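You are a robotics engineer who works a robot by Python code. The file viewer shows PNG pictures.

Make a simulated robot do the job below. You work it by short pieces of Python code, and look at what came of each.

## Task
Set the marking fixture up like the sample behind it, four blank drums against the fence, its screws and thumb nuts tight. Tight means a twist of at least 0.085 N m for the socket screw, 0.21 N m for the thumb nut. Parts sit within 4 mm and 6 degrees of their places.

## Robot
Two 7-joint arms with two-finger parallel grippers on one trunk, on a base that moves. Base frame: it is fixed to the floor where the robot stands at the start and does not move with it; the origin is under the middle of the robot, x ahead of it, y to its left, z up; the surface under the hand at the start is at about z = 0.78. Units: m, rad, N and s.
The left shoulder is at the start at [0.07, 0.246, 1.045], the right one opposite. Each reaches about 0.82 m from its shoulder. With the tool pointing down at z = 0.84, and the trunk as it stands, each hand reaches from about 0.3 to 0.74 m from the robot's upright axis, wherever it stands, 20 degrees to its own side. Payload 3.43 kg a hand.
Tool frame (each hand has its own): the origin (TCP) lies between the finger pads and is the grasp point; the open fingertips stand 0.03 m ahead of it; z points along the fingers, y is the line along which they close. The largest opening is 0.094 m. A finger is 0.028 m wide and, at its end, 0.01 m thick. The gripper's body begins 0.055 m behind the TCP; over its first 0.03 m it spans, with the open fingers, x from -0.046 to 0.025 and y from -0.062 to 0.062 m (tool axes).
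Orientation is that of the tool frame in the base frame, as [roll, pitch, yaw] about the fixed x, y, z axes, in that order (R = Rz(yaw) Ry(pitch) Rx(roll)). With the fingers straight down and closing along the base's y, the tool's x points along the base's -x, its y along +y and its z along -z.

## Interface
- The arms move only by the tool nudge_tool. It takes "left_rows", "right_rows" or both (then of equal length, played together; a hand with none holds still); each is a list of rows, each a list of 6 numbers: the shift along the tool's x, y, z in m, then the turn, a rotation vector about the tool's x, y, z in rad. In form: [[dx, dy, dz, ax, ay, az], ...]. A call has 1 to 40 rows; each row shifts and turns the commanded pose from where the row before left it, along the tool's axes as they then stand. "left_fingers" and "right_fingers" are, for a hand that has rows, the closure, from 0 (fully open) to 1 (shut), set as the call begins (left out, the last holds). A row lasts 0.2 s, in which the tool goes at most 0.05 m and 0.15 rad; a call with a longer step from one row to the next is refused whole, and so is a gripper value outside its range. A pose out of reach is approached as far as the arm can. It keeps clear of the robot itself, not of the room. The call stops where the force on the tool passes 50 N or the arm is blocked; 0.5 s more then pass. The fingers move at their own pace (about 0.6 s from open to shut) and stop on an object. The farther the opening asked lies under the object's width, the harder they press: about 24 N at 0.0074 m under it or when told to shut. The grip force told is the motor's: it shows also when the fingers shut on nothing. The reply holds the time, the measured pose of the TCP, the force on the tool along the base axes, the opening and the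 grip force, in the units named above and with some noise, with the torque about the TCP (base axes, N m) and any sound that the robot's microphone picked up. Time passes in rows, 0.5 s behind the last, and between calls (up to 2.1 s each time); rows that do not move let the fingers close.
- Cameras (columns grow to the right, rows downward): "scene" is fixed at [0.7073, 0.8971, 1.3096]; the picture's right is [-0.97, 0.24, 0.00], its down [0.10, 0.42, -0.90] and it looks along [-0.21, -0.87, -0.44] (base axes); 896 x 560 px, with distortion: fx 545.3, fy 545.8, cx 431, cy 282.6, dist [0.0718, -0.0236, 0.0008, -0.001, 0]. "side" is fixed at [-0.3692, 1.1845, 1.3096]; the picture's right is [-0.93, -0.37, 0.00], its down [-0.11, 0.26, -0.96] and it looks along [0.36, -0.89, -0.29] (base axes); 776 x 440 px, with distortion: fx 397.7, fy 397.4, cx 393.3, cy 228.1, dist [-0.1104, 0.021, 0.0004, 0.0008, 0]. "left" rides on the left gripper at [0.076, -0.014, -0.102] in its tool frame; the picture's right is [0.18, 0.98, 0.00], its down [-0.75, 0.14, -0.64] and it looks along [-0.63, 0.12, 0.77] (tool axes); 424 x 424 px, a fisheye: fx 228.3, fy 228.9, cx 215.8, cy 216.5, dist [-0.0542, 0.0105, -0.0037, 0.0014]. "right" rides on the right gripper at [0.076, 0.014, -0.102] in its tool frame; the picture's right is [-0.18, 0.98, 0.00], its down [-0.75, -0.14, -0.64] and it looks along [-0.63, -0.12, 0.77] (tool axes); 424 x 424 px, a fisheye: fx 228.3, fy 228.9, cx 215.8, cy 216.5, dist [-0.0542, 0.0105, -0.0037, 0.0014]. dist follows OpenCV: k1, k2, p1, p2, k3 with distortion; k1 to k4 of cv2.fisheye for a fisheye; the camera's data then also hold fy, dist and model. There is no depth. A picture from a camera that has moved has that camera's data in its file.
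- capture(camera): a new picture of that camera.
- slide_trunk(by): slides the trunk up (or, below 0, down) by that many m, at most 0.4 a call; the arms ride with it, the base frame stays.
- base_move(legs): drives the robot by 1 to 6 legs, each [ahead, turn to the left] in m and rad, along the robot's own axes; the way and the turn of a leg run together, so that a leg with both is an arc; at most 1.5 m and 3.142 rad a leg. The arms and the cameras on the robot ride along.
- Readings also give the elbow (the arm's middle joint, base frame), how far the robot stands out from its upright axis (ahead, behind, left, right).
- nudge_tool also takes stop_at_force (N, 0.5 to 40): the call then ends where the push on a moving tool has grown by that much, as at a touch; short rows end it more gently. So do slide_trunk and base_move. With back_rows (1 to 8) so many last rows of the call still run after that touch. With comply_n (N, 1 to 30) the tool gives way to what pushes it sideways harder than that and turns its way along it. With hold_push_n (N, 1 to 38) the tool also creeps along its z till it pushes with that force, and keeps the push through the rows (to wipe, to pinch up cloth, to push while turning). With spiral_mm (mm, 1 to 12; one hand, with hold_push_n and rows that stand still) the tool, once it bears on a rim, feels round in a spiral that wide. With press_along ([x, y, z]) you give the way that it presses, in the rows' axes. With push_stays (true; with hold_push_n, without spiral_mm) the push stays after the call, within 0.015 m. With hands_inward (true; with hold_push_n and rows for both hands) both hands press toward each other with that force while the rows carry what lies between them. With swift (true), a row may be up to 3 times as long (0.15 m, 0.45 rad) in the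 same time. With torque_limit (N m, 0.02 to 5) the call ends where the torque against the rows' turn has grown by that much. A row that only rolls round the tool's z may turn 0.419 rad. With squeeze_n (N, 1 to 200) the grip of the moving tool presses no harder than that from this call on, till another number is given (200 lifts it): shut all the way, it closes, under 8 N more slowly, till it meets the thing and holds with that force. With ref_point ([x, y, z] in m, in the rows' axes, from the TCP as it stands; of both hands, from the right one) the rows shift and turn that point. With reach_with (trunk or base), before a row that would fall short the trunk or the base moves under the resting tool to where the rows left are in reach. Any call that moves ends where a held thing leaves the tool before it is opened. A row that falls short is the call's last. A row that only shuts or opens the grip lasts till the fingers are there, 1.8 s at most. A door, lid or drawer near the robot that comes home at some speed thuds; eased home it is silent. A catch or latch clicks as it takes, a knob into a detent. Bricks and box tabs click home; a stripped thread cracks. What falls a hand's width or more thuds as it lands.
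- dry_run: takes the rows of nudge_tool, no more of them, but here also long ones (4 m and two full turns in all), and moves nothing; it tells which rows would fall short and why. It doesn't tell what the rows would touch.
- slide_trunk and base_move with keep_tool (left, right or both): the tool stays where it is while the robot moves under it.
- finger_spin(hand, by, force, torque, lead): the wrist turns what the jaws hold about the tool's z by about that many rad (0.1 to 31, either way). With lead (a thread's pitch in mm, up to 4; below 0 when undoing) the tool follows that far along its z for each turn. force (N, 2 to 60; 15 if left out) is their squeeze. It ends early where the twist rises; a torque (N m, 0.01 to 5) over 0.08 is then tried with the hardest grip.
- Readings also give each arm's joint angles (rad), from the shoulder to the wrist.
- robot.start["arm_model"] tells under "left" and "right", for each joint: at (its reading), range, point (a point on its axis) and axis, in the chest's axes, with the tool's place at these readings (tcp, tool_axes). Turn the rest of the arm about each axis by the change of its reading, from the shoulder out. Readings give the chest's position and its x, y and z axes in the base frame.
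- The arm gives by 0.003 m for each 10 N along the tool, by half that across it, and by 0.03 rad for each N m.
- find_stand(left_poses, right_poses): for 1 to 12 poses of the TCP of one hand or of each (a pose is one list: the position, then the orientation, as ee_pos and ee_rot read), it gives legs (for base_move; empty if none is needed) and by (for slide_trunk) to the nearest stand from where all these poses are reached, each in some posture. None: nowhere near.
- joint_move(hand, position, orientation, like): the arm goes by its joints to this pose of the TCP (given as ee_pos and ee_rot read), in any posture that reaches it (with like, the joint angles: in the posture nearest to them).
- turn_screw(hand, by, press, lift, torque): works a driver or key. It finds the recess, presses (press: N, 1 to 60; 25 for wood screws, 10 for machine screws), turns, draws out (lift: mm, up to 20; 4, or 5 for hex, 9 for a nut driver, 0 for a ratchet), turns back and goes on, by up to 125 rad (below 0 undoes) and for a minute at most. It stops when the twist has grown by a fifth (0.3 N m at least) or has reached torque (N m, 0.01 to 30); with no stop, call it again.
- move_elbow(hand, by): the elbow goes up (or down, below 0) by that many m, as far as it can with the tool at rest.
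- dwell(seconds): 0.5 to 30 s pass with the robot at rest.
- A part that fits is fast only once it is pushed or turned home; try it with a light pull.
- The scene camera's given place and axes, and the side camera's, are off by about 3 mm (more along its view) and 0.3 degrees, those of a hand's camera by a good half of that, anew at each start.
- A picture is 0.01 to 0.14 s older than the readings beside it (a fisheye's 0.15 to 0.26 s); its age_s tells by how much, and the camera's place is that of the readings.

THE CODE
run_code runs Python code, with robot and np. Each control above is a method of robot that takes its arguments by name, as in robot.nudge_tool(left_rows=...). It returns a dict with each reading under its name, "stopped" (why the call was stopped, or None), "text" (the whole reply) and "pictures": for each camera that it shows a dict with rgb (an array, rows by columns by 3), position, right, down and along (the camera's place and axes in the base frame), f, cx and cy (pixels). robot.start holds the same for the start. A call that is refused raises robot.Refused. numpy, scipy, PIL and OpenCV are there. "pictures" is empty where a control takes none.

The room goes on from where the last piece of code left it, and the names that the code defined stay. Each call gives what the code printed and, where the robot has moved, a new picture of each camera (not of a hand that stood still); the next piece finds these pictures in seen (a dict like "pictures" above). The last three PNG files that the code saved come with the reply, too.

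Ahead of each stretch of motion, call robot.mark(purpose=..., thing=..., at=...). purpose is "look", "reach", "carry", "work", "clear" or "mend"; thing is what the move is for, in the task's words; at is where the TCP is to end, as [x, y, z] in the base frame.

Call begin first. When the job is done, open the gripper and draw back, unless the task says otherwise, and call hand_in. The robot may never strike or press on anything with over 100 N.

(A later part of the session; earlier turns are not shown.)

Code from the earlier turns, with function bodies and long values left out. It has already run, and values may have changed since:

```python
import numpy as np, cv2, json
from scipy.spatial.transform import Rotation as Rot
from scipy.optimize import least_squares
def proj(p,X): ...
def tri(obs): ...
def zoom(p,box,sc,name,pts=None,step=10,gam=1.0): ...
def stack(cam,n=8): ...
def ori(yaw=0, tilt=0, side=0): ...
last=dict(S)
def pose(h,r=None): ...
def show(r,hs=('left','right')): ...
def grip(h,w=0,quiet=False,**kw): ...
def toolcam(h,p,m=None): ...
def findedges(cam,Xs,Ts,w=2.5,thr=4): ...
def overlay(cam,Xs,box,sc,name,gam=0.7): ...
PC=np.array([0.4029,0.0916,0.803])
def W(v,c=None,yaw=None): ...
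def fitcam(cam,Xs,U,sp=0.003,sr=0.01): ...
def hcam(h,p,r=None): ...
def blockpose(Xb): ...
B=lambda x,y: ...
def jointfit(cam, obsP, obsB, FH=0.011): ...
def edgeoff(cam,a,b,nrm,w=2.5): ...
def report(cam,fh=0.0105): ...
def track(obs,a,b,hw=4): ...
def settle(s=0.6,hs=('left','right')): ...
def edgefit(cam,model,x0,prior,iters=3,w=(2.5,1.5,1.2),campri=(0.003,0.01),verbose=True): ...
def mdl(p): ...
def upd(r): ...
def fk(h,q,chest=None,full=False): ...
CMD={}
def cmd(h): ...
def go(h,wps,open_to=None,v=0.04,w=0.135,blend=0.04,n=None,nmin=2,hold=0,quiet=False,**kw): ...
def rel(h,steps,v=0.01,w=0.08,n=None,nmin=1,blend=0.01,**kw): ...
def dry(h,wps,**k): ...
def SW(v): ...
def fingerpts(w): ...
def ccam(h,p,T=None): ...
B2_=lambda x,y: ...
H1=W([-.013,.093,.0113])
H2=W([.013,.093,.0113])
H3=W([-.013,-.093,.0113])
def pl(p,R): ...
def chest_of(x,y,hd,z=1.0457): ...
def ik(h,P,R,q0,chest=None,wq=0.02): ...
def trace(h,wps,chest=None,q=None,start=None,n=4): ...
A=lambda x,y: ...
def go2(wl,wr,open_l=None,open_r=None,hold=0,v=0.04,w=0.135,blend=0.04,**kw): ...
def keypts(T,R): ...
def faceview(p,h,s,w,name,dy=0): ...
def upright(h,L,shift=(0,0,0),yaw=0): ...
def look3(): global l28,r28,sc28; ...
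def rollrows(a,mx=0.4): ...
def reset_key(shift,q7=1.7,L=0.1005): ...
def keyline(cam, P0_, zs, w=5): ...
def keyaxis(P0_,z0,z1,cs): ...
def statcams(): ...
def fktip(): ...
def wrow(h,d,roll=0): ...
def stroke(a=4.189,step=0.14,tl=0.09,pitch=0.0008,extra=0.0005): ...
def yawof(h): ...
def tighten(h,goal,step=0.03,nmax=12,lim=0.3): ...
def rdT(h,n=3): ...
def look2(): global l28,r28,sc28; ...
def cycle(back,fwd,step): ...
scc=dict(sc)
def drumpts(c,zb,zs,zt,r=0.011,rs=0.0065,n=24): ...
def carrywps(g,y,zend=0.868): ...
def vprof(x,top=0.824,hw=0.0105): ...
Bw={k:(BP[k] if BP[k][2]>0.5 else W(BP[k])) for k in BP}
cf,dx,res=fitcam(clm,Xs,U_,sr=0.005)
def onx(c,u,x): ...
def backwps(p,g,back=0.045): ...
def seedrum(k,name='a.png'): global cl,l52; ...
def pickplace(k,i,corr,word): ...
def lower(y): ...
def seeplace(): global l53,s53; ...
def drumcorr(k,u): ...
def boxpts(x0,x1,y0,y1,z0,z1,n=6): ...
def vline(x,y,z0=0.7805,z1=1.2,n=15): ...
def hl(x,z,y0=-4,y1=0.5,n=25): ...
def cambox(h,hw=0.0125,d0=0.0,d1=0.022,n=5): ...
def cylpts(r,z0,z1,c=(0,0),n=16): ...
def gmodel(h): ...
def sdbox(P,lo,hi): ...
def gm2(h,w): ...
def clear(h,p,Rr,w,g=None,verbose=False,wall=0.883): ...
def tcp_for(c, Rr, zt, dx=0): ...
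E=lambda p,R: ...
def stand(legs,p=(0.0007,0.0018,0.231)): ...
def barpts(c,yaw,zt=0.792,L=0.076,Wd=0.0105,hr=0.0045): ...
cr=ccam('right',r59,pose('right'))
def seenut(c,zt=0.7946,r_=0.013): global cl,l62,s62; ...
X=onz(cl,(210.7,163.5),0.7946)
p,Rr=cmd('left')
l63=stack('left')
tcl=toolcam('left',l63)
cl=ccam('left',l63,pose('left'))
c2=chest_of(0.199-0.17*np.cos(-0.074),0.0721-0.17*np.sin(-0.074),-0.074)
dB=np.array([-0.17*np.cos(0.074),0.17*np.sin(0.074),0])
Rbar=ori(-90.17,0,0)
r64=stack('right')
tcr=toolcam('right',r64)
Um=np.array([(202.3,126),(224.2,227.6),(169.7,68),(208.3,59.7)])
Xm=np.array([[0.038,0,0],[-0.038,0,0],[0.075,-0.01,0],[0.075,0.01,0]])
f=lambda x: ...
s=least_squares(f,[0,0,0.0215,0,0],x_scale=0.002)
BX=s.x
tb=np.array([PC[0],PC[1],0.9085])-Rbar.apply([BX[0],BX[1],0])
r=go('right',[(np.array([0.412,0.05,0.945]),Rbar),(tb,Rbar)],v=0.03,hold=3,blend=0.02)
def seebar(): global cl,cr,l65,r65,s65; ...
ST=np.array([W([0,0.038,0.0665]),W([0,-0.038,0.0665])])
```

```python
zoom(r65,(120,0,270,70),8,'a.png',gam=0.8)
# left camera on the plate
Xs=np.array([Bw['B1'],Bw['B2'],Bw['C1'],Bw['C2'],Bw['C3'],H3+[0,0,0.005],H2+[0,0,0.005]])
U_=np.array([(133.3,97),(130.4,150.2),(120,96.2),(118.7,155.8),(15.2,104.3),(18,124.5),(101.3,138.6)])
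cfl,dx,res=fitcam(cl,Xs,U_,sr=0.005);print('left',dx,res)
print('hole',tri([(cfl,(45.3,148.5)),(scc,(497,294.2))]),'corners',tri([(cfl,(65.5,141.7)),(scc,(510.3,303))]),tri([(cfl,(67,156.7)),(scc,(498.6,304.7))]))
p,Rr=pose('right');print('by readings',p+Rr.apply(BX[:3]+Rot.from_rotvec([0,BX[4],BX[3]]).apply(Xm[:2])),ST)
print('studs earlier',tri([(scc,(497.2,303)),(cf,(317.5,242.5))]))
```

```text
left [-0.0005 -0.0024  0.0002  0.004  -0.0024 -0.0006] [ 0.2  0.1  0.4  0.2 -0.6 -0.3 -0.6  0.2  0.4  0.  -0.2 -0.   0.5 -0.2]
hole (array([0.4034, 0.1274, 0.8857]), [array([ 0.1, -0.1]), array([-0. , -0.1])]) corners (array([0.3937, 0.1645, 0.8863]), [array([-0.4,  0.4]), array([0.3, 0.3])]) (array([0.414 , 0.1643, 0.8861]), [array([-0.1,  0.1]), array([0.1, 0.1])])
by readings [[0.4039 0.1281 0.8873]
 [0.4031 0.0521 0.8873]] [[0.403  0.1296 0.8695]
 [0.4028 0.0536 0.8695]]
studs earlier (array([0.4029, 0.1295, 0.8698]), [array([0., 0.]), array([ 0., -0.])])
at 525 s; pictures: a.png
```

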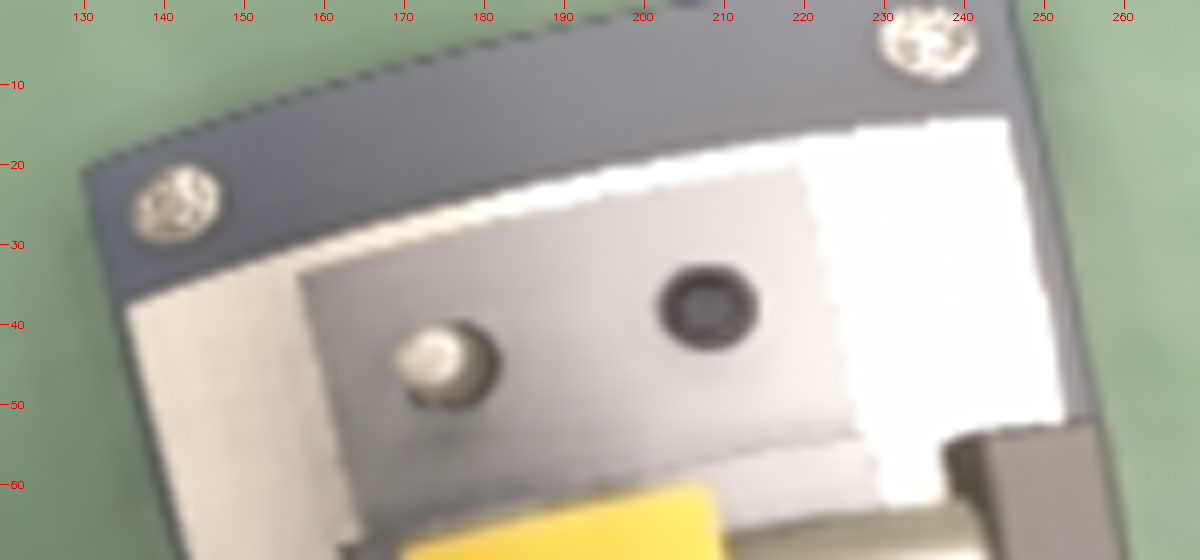

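```python
Xs=np.array([Bw['B1'],Bw['B2'],Bw['C1'],Bw['C2'],H2+[0,0,0.005],H1])
U_=np.array([(141.6,25),(235.6,4.7),(135.2,37.6),(245.5,14.2),(208.2,38.2),(176,45)])
cfr,dx,res=fitcam(cr,Xs,U_,sr=0.004);print('right',dx,res)
Rc=Rot.from_matrix(np.array([cfr['right'],cfr['down'],cfr['along']]).T)*Rot.from_matrix(np.array([tcr['right'],tcr['down'],tcr['along']]).T).inv()
pc_=np.array(cfr['position'])-Rc.apply(tcr['position']);Hh=pc_+Rc.apply(BX[:3]+Rot.from_rotvec([0,BX[4],BX[3]]).apply(Xm[:2]));print(Hh)
```

```text
right [ 0.     -0.0006 -0.0016  0.0004 -0.0003  0.0021] [-0.1 -0.6 -0.1 -0.5  0.2  0.9  0.1  0.8 -0.2 -0.6  0.2 -0.1]
[[0.404  0.1275 0.8857]
 [0.4034 0.0515 0.8856]]
at 525 s; pictures: none, as the robot has not moved
```

```python
r=rel('right',[([-0.0006,0.0021,-0.003],0.33)],v=0.003,hold=1)
r=rel('right',[([0,0,-0.014],0)],v=0.004,stop_at_force=3)
seebar()
zoom(r65,(120,30,310,260),4,'a.png',gam=0.8);zoom(scc,(455,265,535,355),10,'b.png',gam=0.8)
```

```text
right p [0.4034 0.0946 0.9042] z [ 0.003  0.003 -1.   ] x [0.001 1.    0.003] F [-0.8, -0.5, -0.8] T [0.02, 0.01, 0.01] w 0.0196 g 24.0 q [2.15, 0.216, 1.236, 1.881, 1.649, 1.473, -0.579]
t 526.6 stopped None ["right joints allow a turn about the tool's z of: [3.665, -2.269]"]
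right p [0.4024 0.0944 0.8935] z [ 0.003  0.002 -1.   ] x [0.001 1.    0.002] F [0.0, -0.1, 0.1] T [-0.05, 0.01, 0.03] w 0.0196 g 24.0 q [2.131, 0.209, 1.223, 1.887, 1.634, 1.452, -0.56]
t 528.5 stopped stopped in row 6 (right hand): the force on the tool changed by as much as was asked; the commanded pose now lies on the row's line, as far along as the tool got ["right joints allow a turn about the tool's z of: [3.491, -2.443]", "stopped in row 6 (right hand): the force on the tool changed by as much as was asked; the commanded pose now lies on the row's line, as far along as the tool got"]
at 528 s; pictures: scene, right, side, a.png, b.png
```

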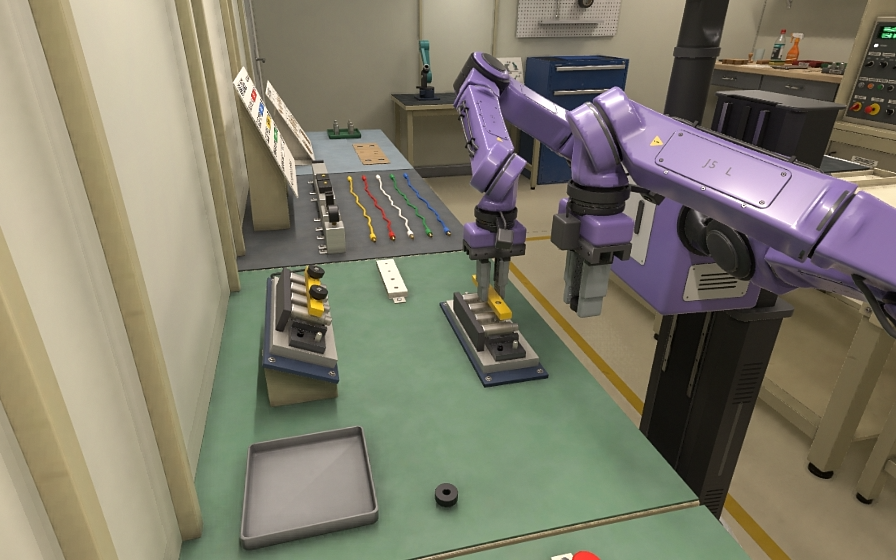

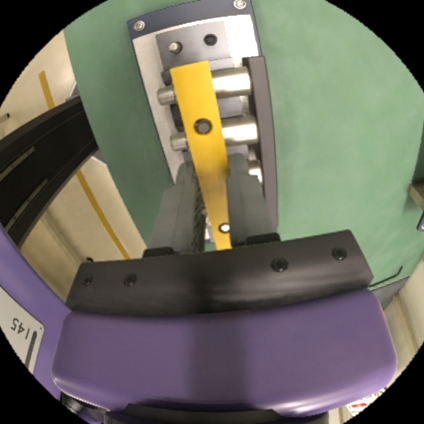

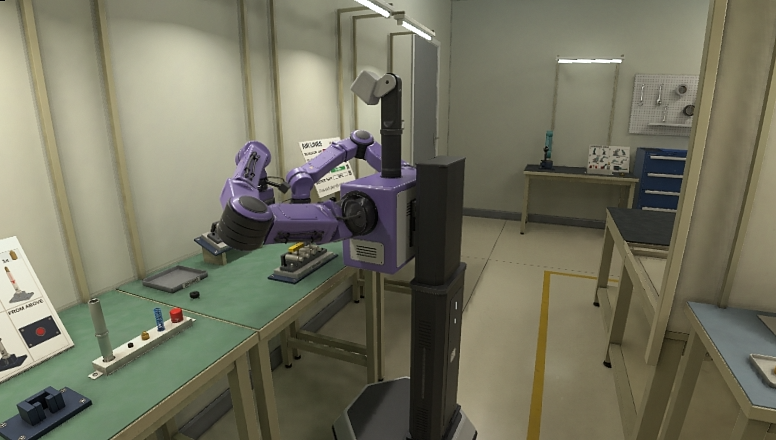

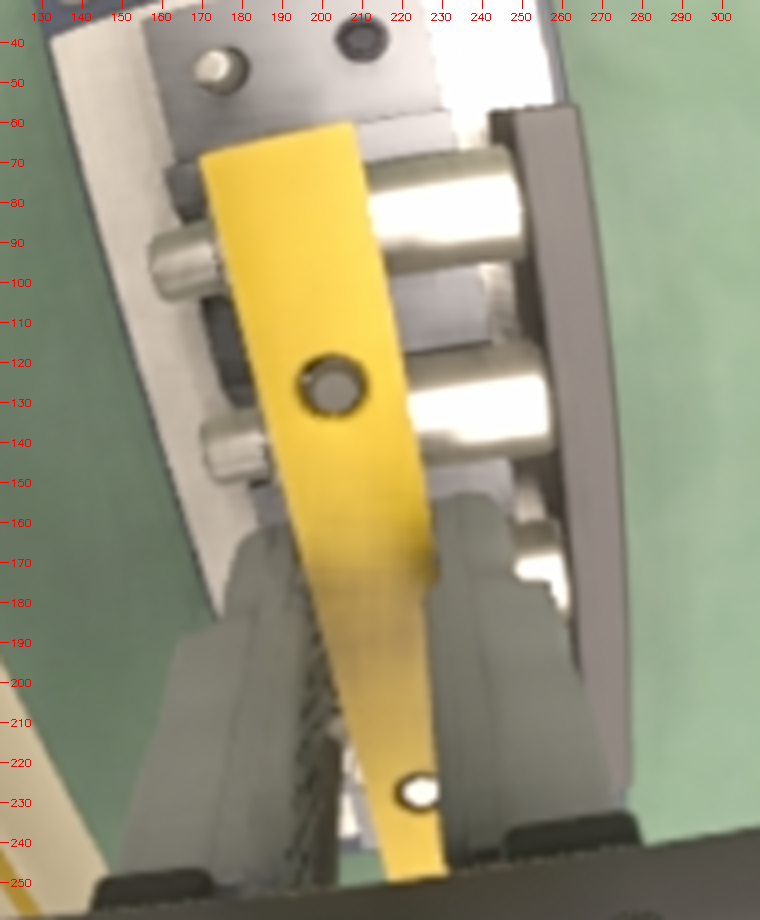

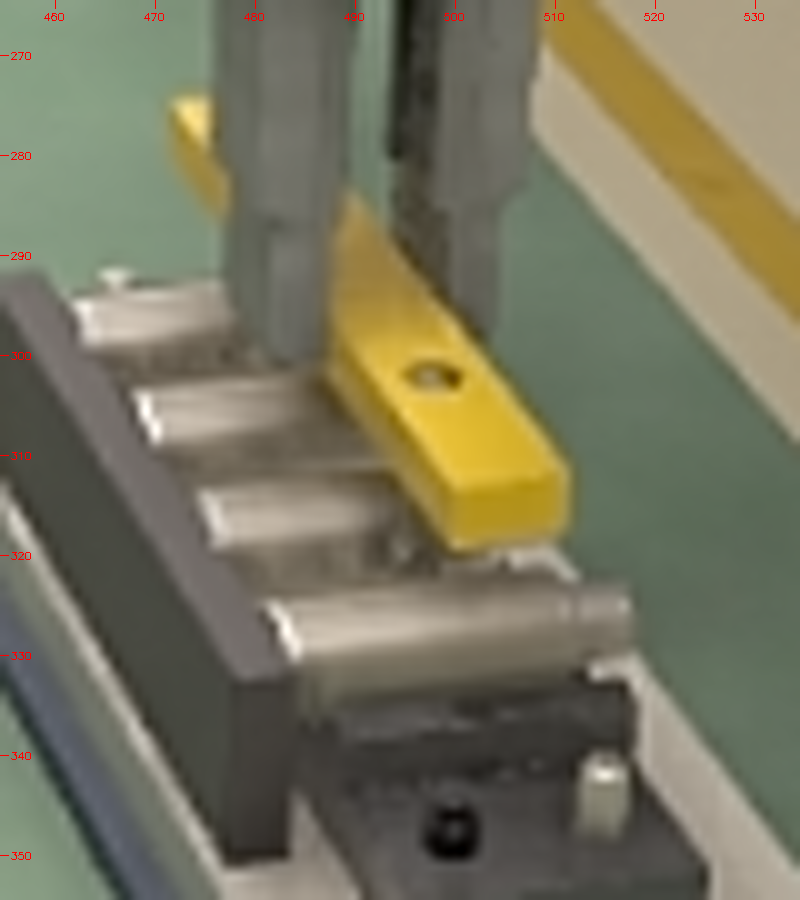

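```python
r=rel('right',[([0.0004,-0.0007,-0.003],0),([0,0,-0.020],0)],v=0.004,stop_at_force=7,blend=0.002)
seebar()
zoom(r65,(120,30,310,260),4,'a.png',gam=0.8);zoom(scc,(455,265,535,355),10,'b.png',gam=0.8)
```

```text
right p [0.4018 0.0954 0.8755] z [ 0.003  0.003 -1.   ] x [0.001 1.    0.003] F [0.1, -0.3, 1.4] T [0.04, 0.0, 0.01] w 0.0196 g 23.8 q [2.1, 0.201, 1.203, 1.897, 1.609, 1.414, -0.529]
t 530.8 stopped stopped in row 8 (right hand): the force on the tool changed by as much as was asked; the commanded pose now lies on the row's line, as far along as the tool got ["right joints allow a turn about the tool's z of: [3.491, -2.443]", "stopped in row 8 (right hand): the force on the tool changed by as much as was asked; the commanded pose now lies on the row's line, as far along as the tool got"]
at 531 s; pictures: scene, right, side, a.png, b.png
```

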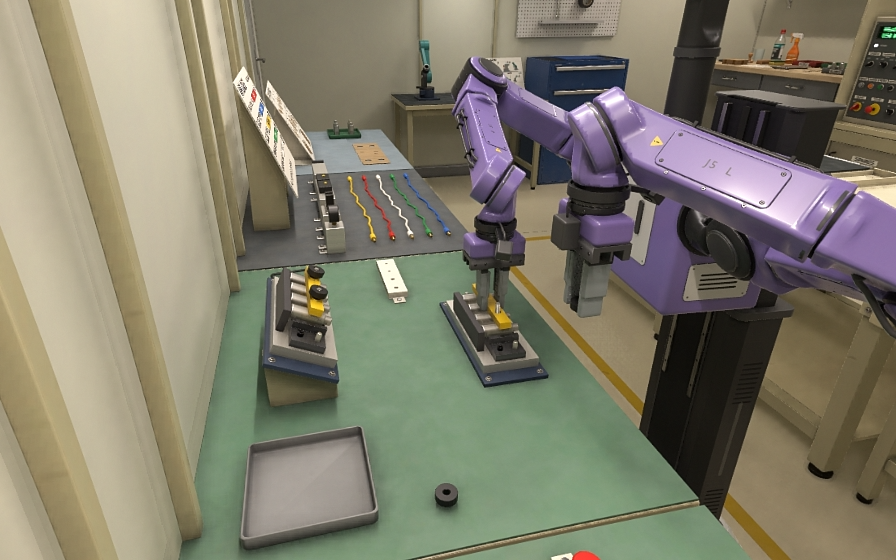

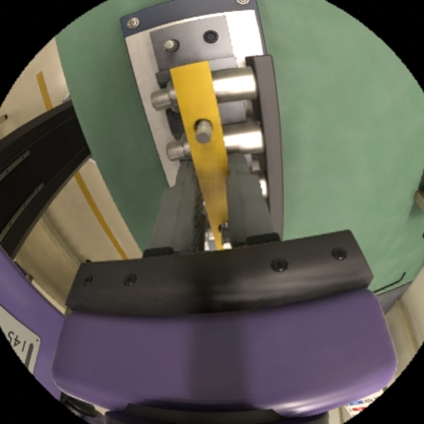

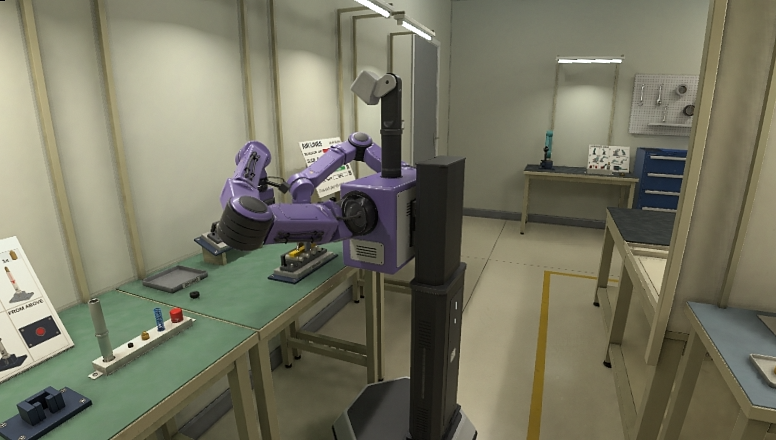

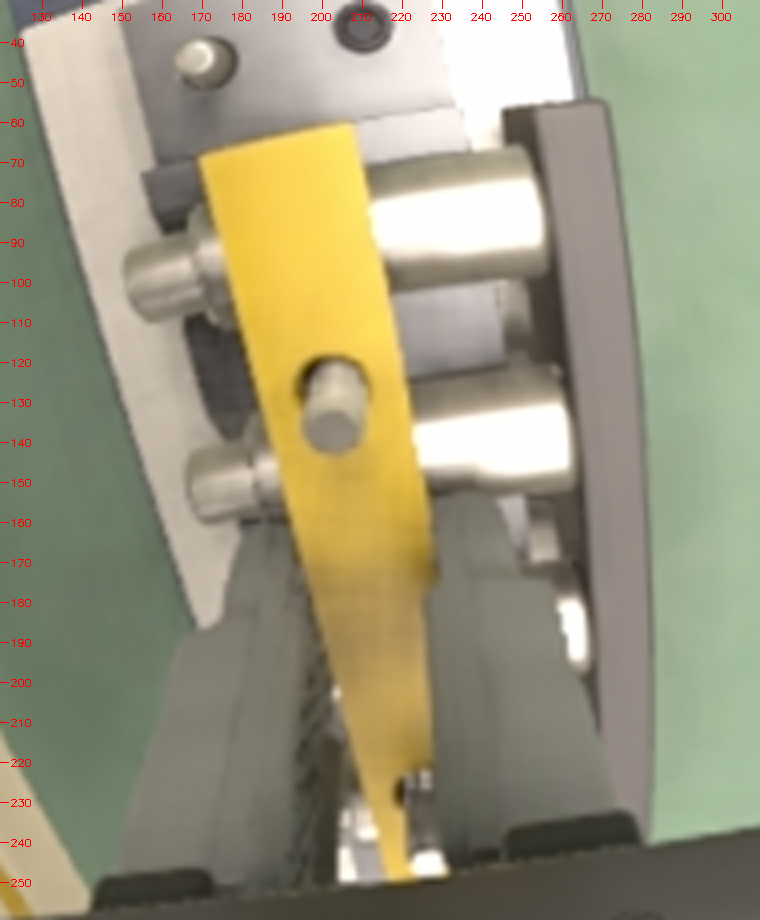

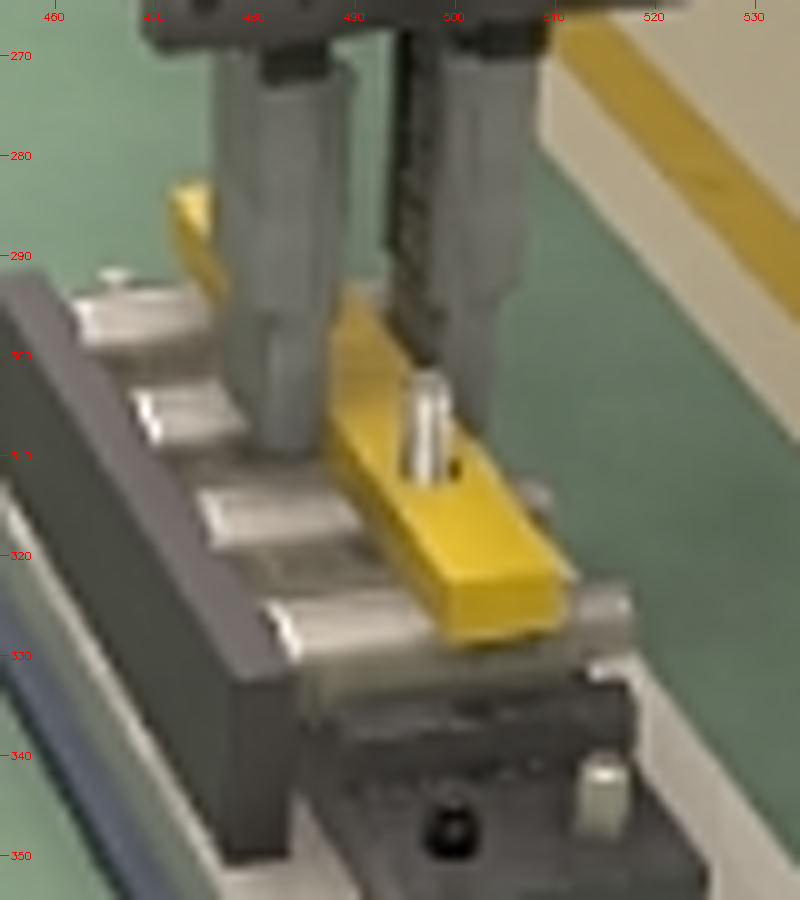

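```python
robot.mark(purpose='clear',thing='clamp bar',at=[0.40,-0.22,0.99])
r=grip('right',0.034)
p,Rr=cmd('right');PARKR=np.array([0.40,-0.22,0.99])
r=go('right',[(p+[0,0,0.055],Rr),(np.array([0.40,0.0,0.975]),Rr),(PARKR,Rr)],blend=0.025)
axN=np.array([0.053,0,0.9986]);bN=np.array([0.0,-0.0002,0.0333])
def Rnut(yaw): return Rot.from_euler('z',yaw,degrees=True)*ori(0,3.04,0)
print(Rnut(45).apply(axN))
S2=np.array([0.4028,0.0536,0.8697]);S1=np.array([0.403,0.1296,0.8697])
t=S2+[0,0,0.005]-Rnut(45).apply(bN)
wl=[(np.array([0.40,0.12,0.96]),Rnut(35)),(t+[0,0,0.02],Rnut(45)),(t,Rnut(45))]
ch=(np.array(last['chest position']),Rot.from_matrix(np.array(last['chest axes']).T));trace('left',wl,ch)
robot.mark(purpose='carry',thing='thumb nut onto the right stud',at=(t-[0,0,0.007]).tolist())
r=go('left',wl,v=0.035,hold=3,blend=0.02)
def seestud(S_):
    global l66,r66,s66,cl,cr
    l66=stack('left');r66=stack('right');s66=stack('scene');scc['rgb']=s66['rgb'];cl=ccam('left',l66,pose('left'));cr=ccam('right',r66,pose('right'))
    zoom(l66,(110,30,400,260),4,'a.png',gam=0.6,pts=proj(cl,np.r_[[S1,S2],[Bw[k] for k in('B1','B2','B3','B4','C1','C2','C3','C4')]]))
    u=proj(scc,S_).astype(int);zoom(scc,(u[0]-25,u[1]-25,u[0]+25,u[1]+20),18,'b.png',gam=0.6,pts=proj(scc,S_),step=5)
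seestud(S2)
```

```text
right p [0.4001 0.0945 0.8763] z [ 0.003  0.003 -1.   ] x [0.001 1.    0.003] F [-0.6, -0.1, 0.4] T [-0.04, -0.02, -0.03] w 0.0347 g 0.1 q [2.1, 0.201, 1.203, 1.899, 1.607, 1.412, -0.525]
t 531.4 stopped None ["right joints allow a turn about the tool's z of: [3.491, -2.443]"]
right p [ 0.4011 -0.2215  0.9915] z [ 0.003  0.008 -1.   ] x [0.002 1.    0.008] F [-0.1, -0.7, 0.3] T [0.01, -0.03, -0.03] w 0.0347 g 0.1 q [2.649, 1.189, 0.852, 2.143, 1.361, 2.014, -1.475]
t 534.2 stopped None ["right joints allow a turn about the tool's z of: [4.538, -1.396]"]
[ 0.  0. -1.]
left [0.4  0.12 0.96] err mm 0.0 worst 0.0 ang 0.000 [ 2.48  0.49  1.07  2.11 -0.48 -1.49  2.41] elbow [0.3  0.42 1.24]
left [0.4014 0.0525 0.928 ] err mm 0.0 worst 0.0 ang 0.000 [ 2.41  0.23  1.07  1.95 -0.49 -1.36  2.6 ] elbow [0.32 0.35 1.24]
left [0.4014 0.0525 0.908 ] err mm 0.0 worst 0.0 ang 0.000 [ 2.38  0.21  1.05  1.97 -0.55 -1.31  2.6 ] elbow [0.33 0.34 1.24]
left p [0.402  0.0536 0.9075] z [ 0.041  0.037 -0.998] x [-0.708 -0.704 -0.055] F [-0.4, -1.1, -1.0] T [-0.01, -0.01, 0.04] w 0.027 g 23.8 q [2.377, 0.211, 1.051, 1.972, -0.557, -1.311, 2.606]
t 537.3 stopped None ["left joints allow a turn about the tool's z of: [6.283, -1.222]"]
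at 537 s; pictures: scene, right, left, side, a.png, b.png
```

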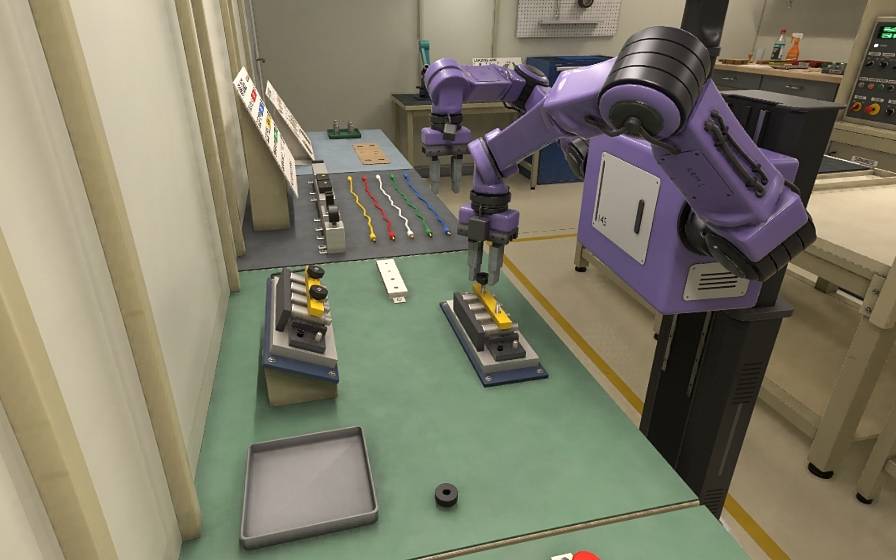

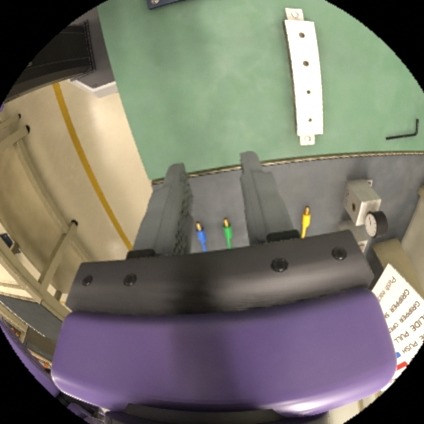

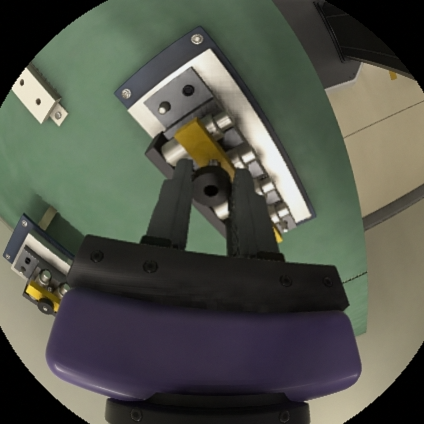

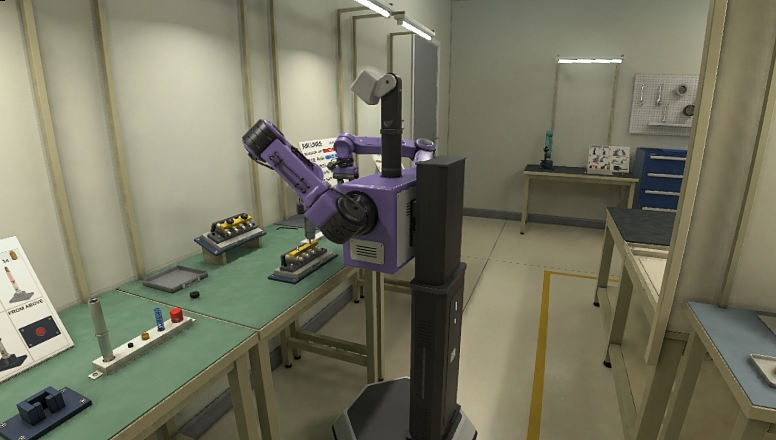

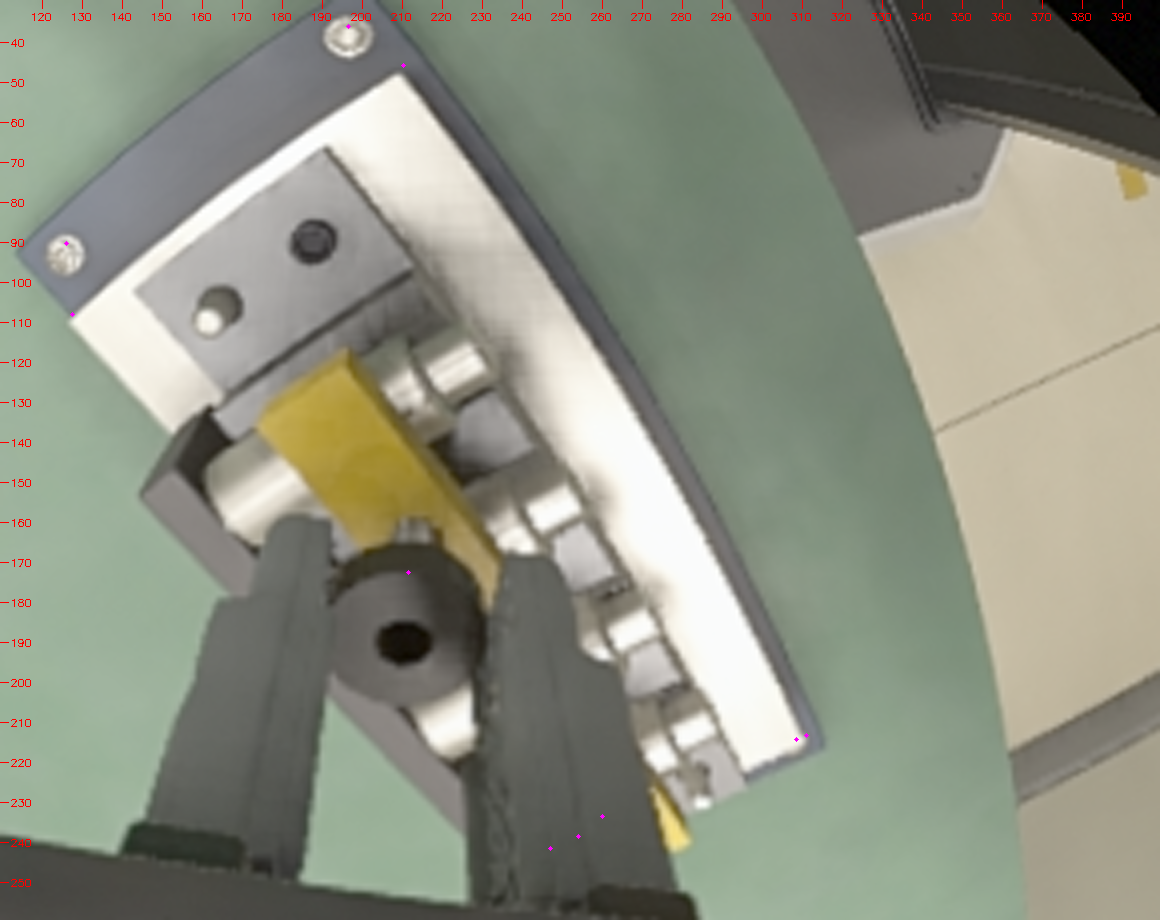

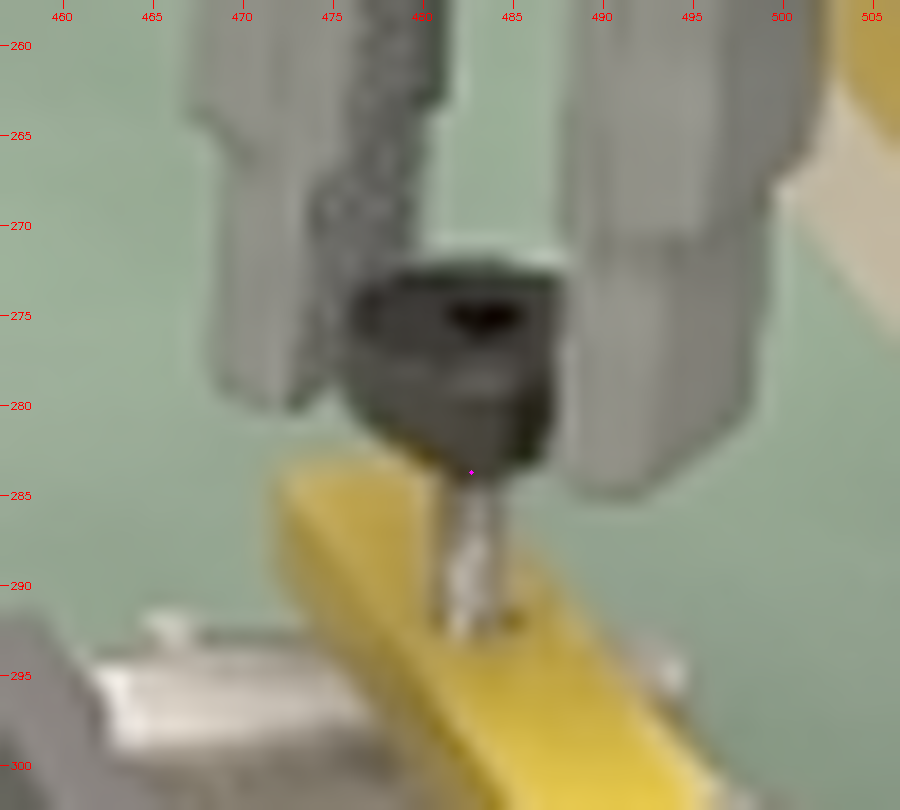

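```python
Xs=np.array([Bw['B3'],Bw['B4'],Bw['C3'],Bw['C4'],H3+[0,0,0.005],H1+[0,0,0.012]])
U_=np.array([(196.6,38.2),(126,93),(209.7,47.6),(126.8,109.5),(188,90),(285,229.5)])
cfl,dx,res=fitcam(cl,Xs,U_,sr=0.004);print('left',dx,res)
Xn,e=tri([(cfl,(210.7,189.8)),(scc,(483.5,275))]);print('nut top',Xn,e,'stud',S2)
p,Rr=pose('left');print('by readings',p+Rr.apply([-0.0007,-0.0002,0.0195]))
print(proj(scc,[S2-[0,0,0.008]]),proj(cfl,[S2-[0,0,0.012]]))
zoom(l66,(180,145,245,215),13,'a.png',gam=0.5,pts=proj(cfl,np.vstack([cylpts(0.004,0.854,0.854,c=S2[:2]),cylpts(0.0135,Xn[2]-0.009,Xn[2],c=Xn[:2])])),step=5)
```

```text
left [-0.001  -0.0016 -0.0004  0.0008  0.0018  0.    ] [-0.3 -0.2 -0.2 -0.6  0.3  0.4  0.6  0.6 -0.3 -0.4 -0.   0.1]
nut top [0.4024 0.0536 0.8873] [array([ 0.5, -0.1]), array([-0.1, -0. ])] stud [0.4028 0.0536 0.8697]
by readings [0.4034 0.0547 0.8881]
[482.5245 287.7146] [211.8111 166.7034]
at 537 s; pictures: a.png
```

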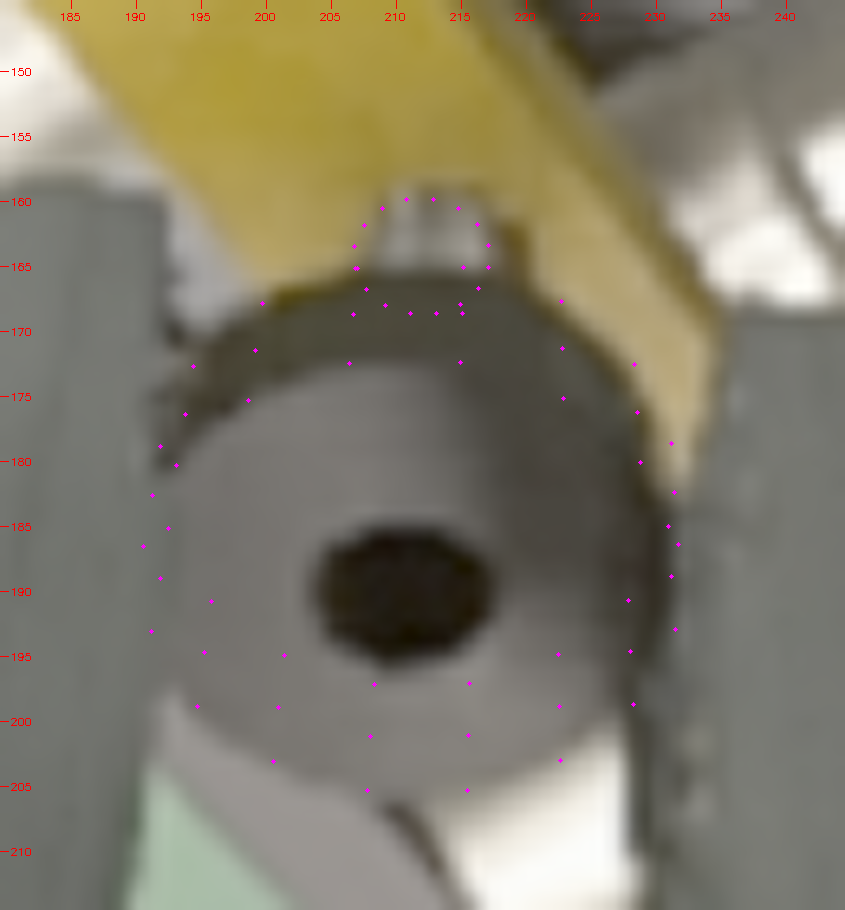

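```python
r=rel('left',[([0.0004,0,-0.002],0),([0,0,-0.009],0)],v=0.002,stop_at_force=4,blend=0.001)
seestud(S2);zoom(l66,(180,145,245,215),13,'a.png',gam=0.5,step=5)
```

```text
left p [0.4019 0.0523 0.8991] z [ 0.039  0.041 -0.998] x [-0.707 -0.705 -0.056] F [-1.7, 2.6, 1.7] T [0.1, 0.1, 0.03] w 0.027 g 24.4 q [2.365, 0.197, 1.038, 1.969, -0.572, -1.292, 2.604]
t 539.1 stopped None ["left joints allow a turn about the tool's z of: [6.283, -1.222]"]
at 539 s; pictures: scene, left, side, b.png, a.png
```

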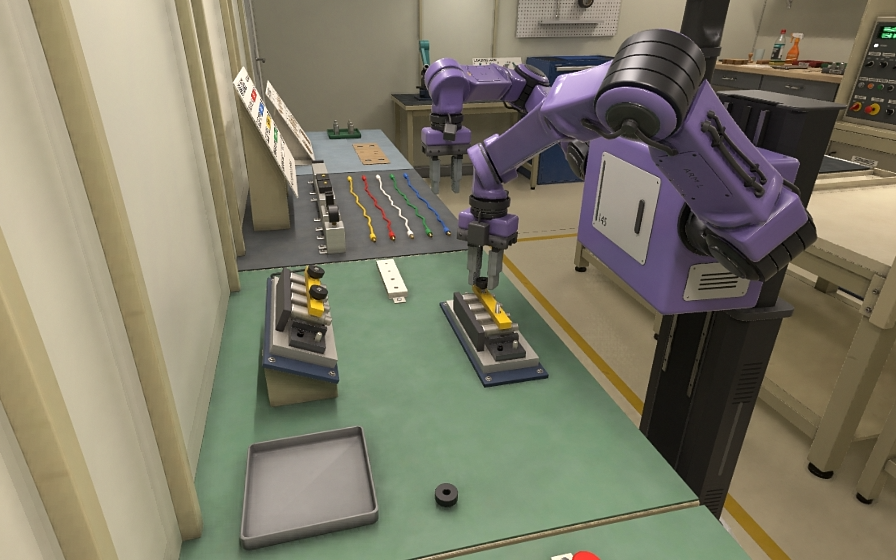

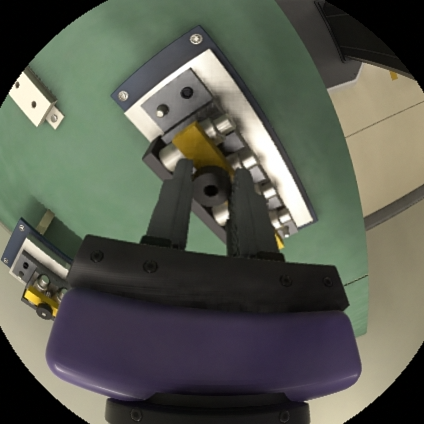

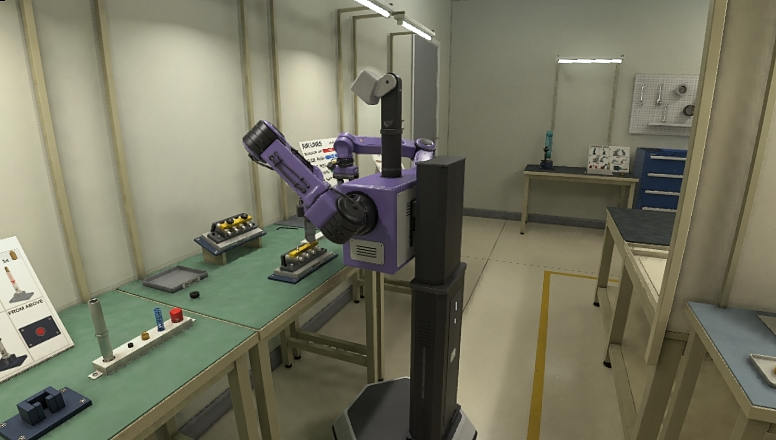

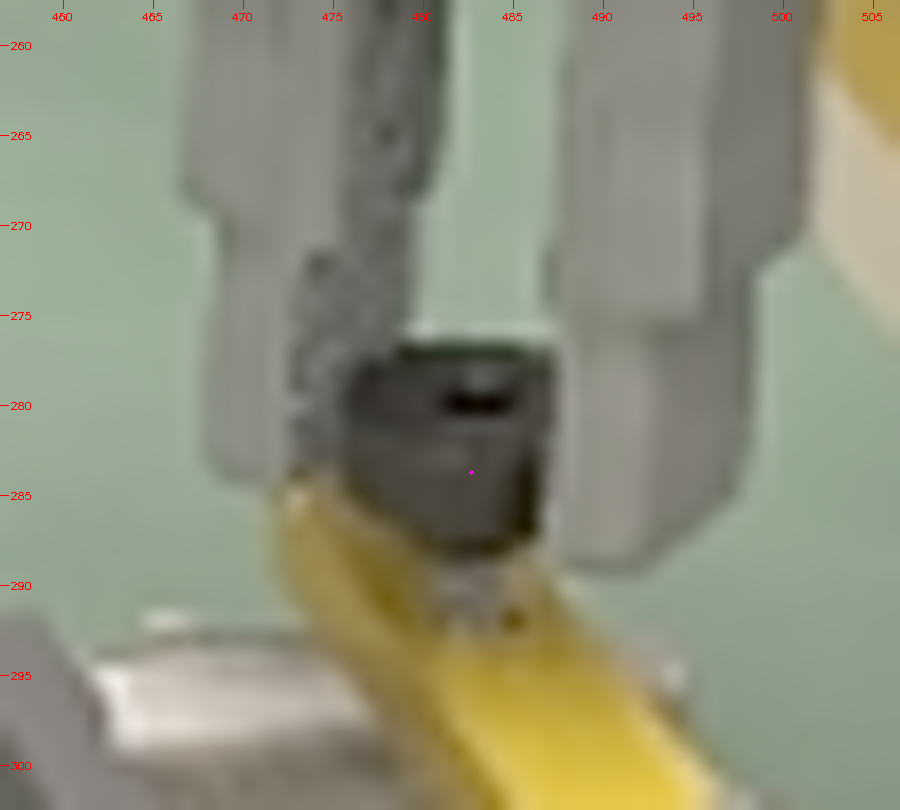

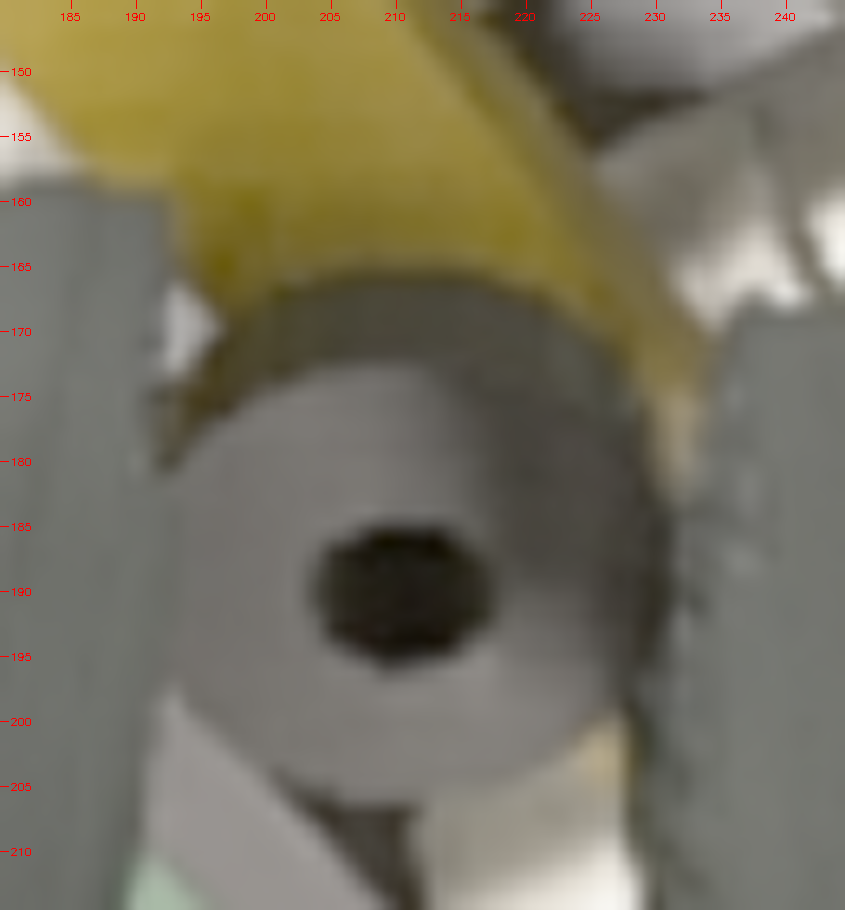

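```python
robot.mark(purpose='work',thing='right thumb nut (start the thread)',at=[0.402,0.053,0.897])
p,Rr=pose('left');d=Rr.inv().apply([-0.0004,0.0007,0])
rows=[list(d)+list(axN*0.04),[0,0,0]+list(axN*0.09)]+[[0,0,0]+list(axN*0.14)]*34+[[0,0,0]+list(axN*0.07)]
rows=[[float(v) for v in w] for w in rows]
r=upd(robot.nudge_tool(left_rows=rows,ref_point=bN.tolist(),hold_push_n=4,torque_limit=0.15));CMD.pop('left',None);show(r,('left',))
p,Rr=pose('left');print('nut bottom',p+Rr.apply(bN),'axis',Rr.apply(axN))
seestud(S2);zoom(l66,(180,145,245,215),13,'a.png',gam=0.5,step=5)
```

```text
left p [0.4036 0.0543 0.8919] z [-0.025  0.047 -0.999] x [ 0.514 -0.856 -0.053] F [-0.5, 3.4, 5.3] T [0.05, 0.07, 0.02] w 0.027 g 23.7 q [1.637, 0.363, 1.635, 1.925, -0.756, -2.065, -1.834]
t 547.0 stopped None ["left joints allow a turn about the tool's z of: [1.745, -6.109]"]
nut bottom [0.4029 0.056  0.8586] axis [ 0.0022  0.0013 -1.    ]
at 547 s; pictures: scene, left, side, b.png, a.png
```

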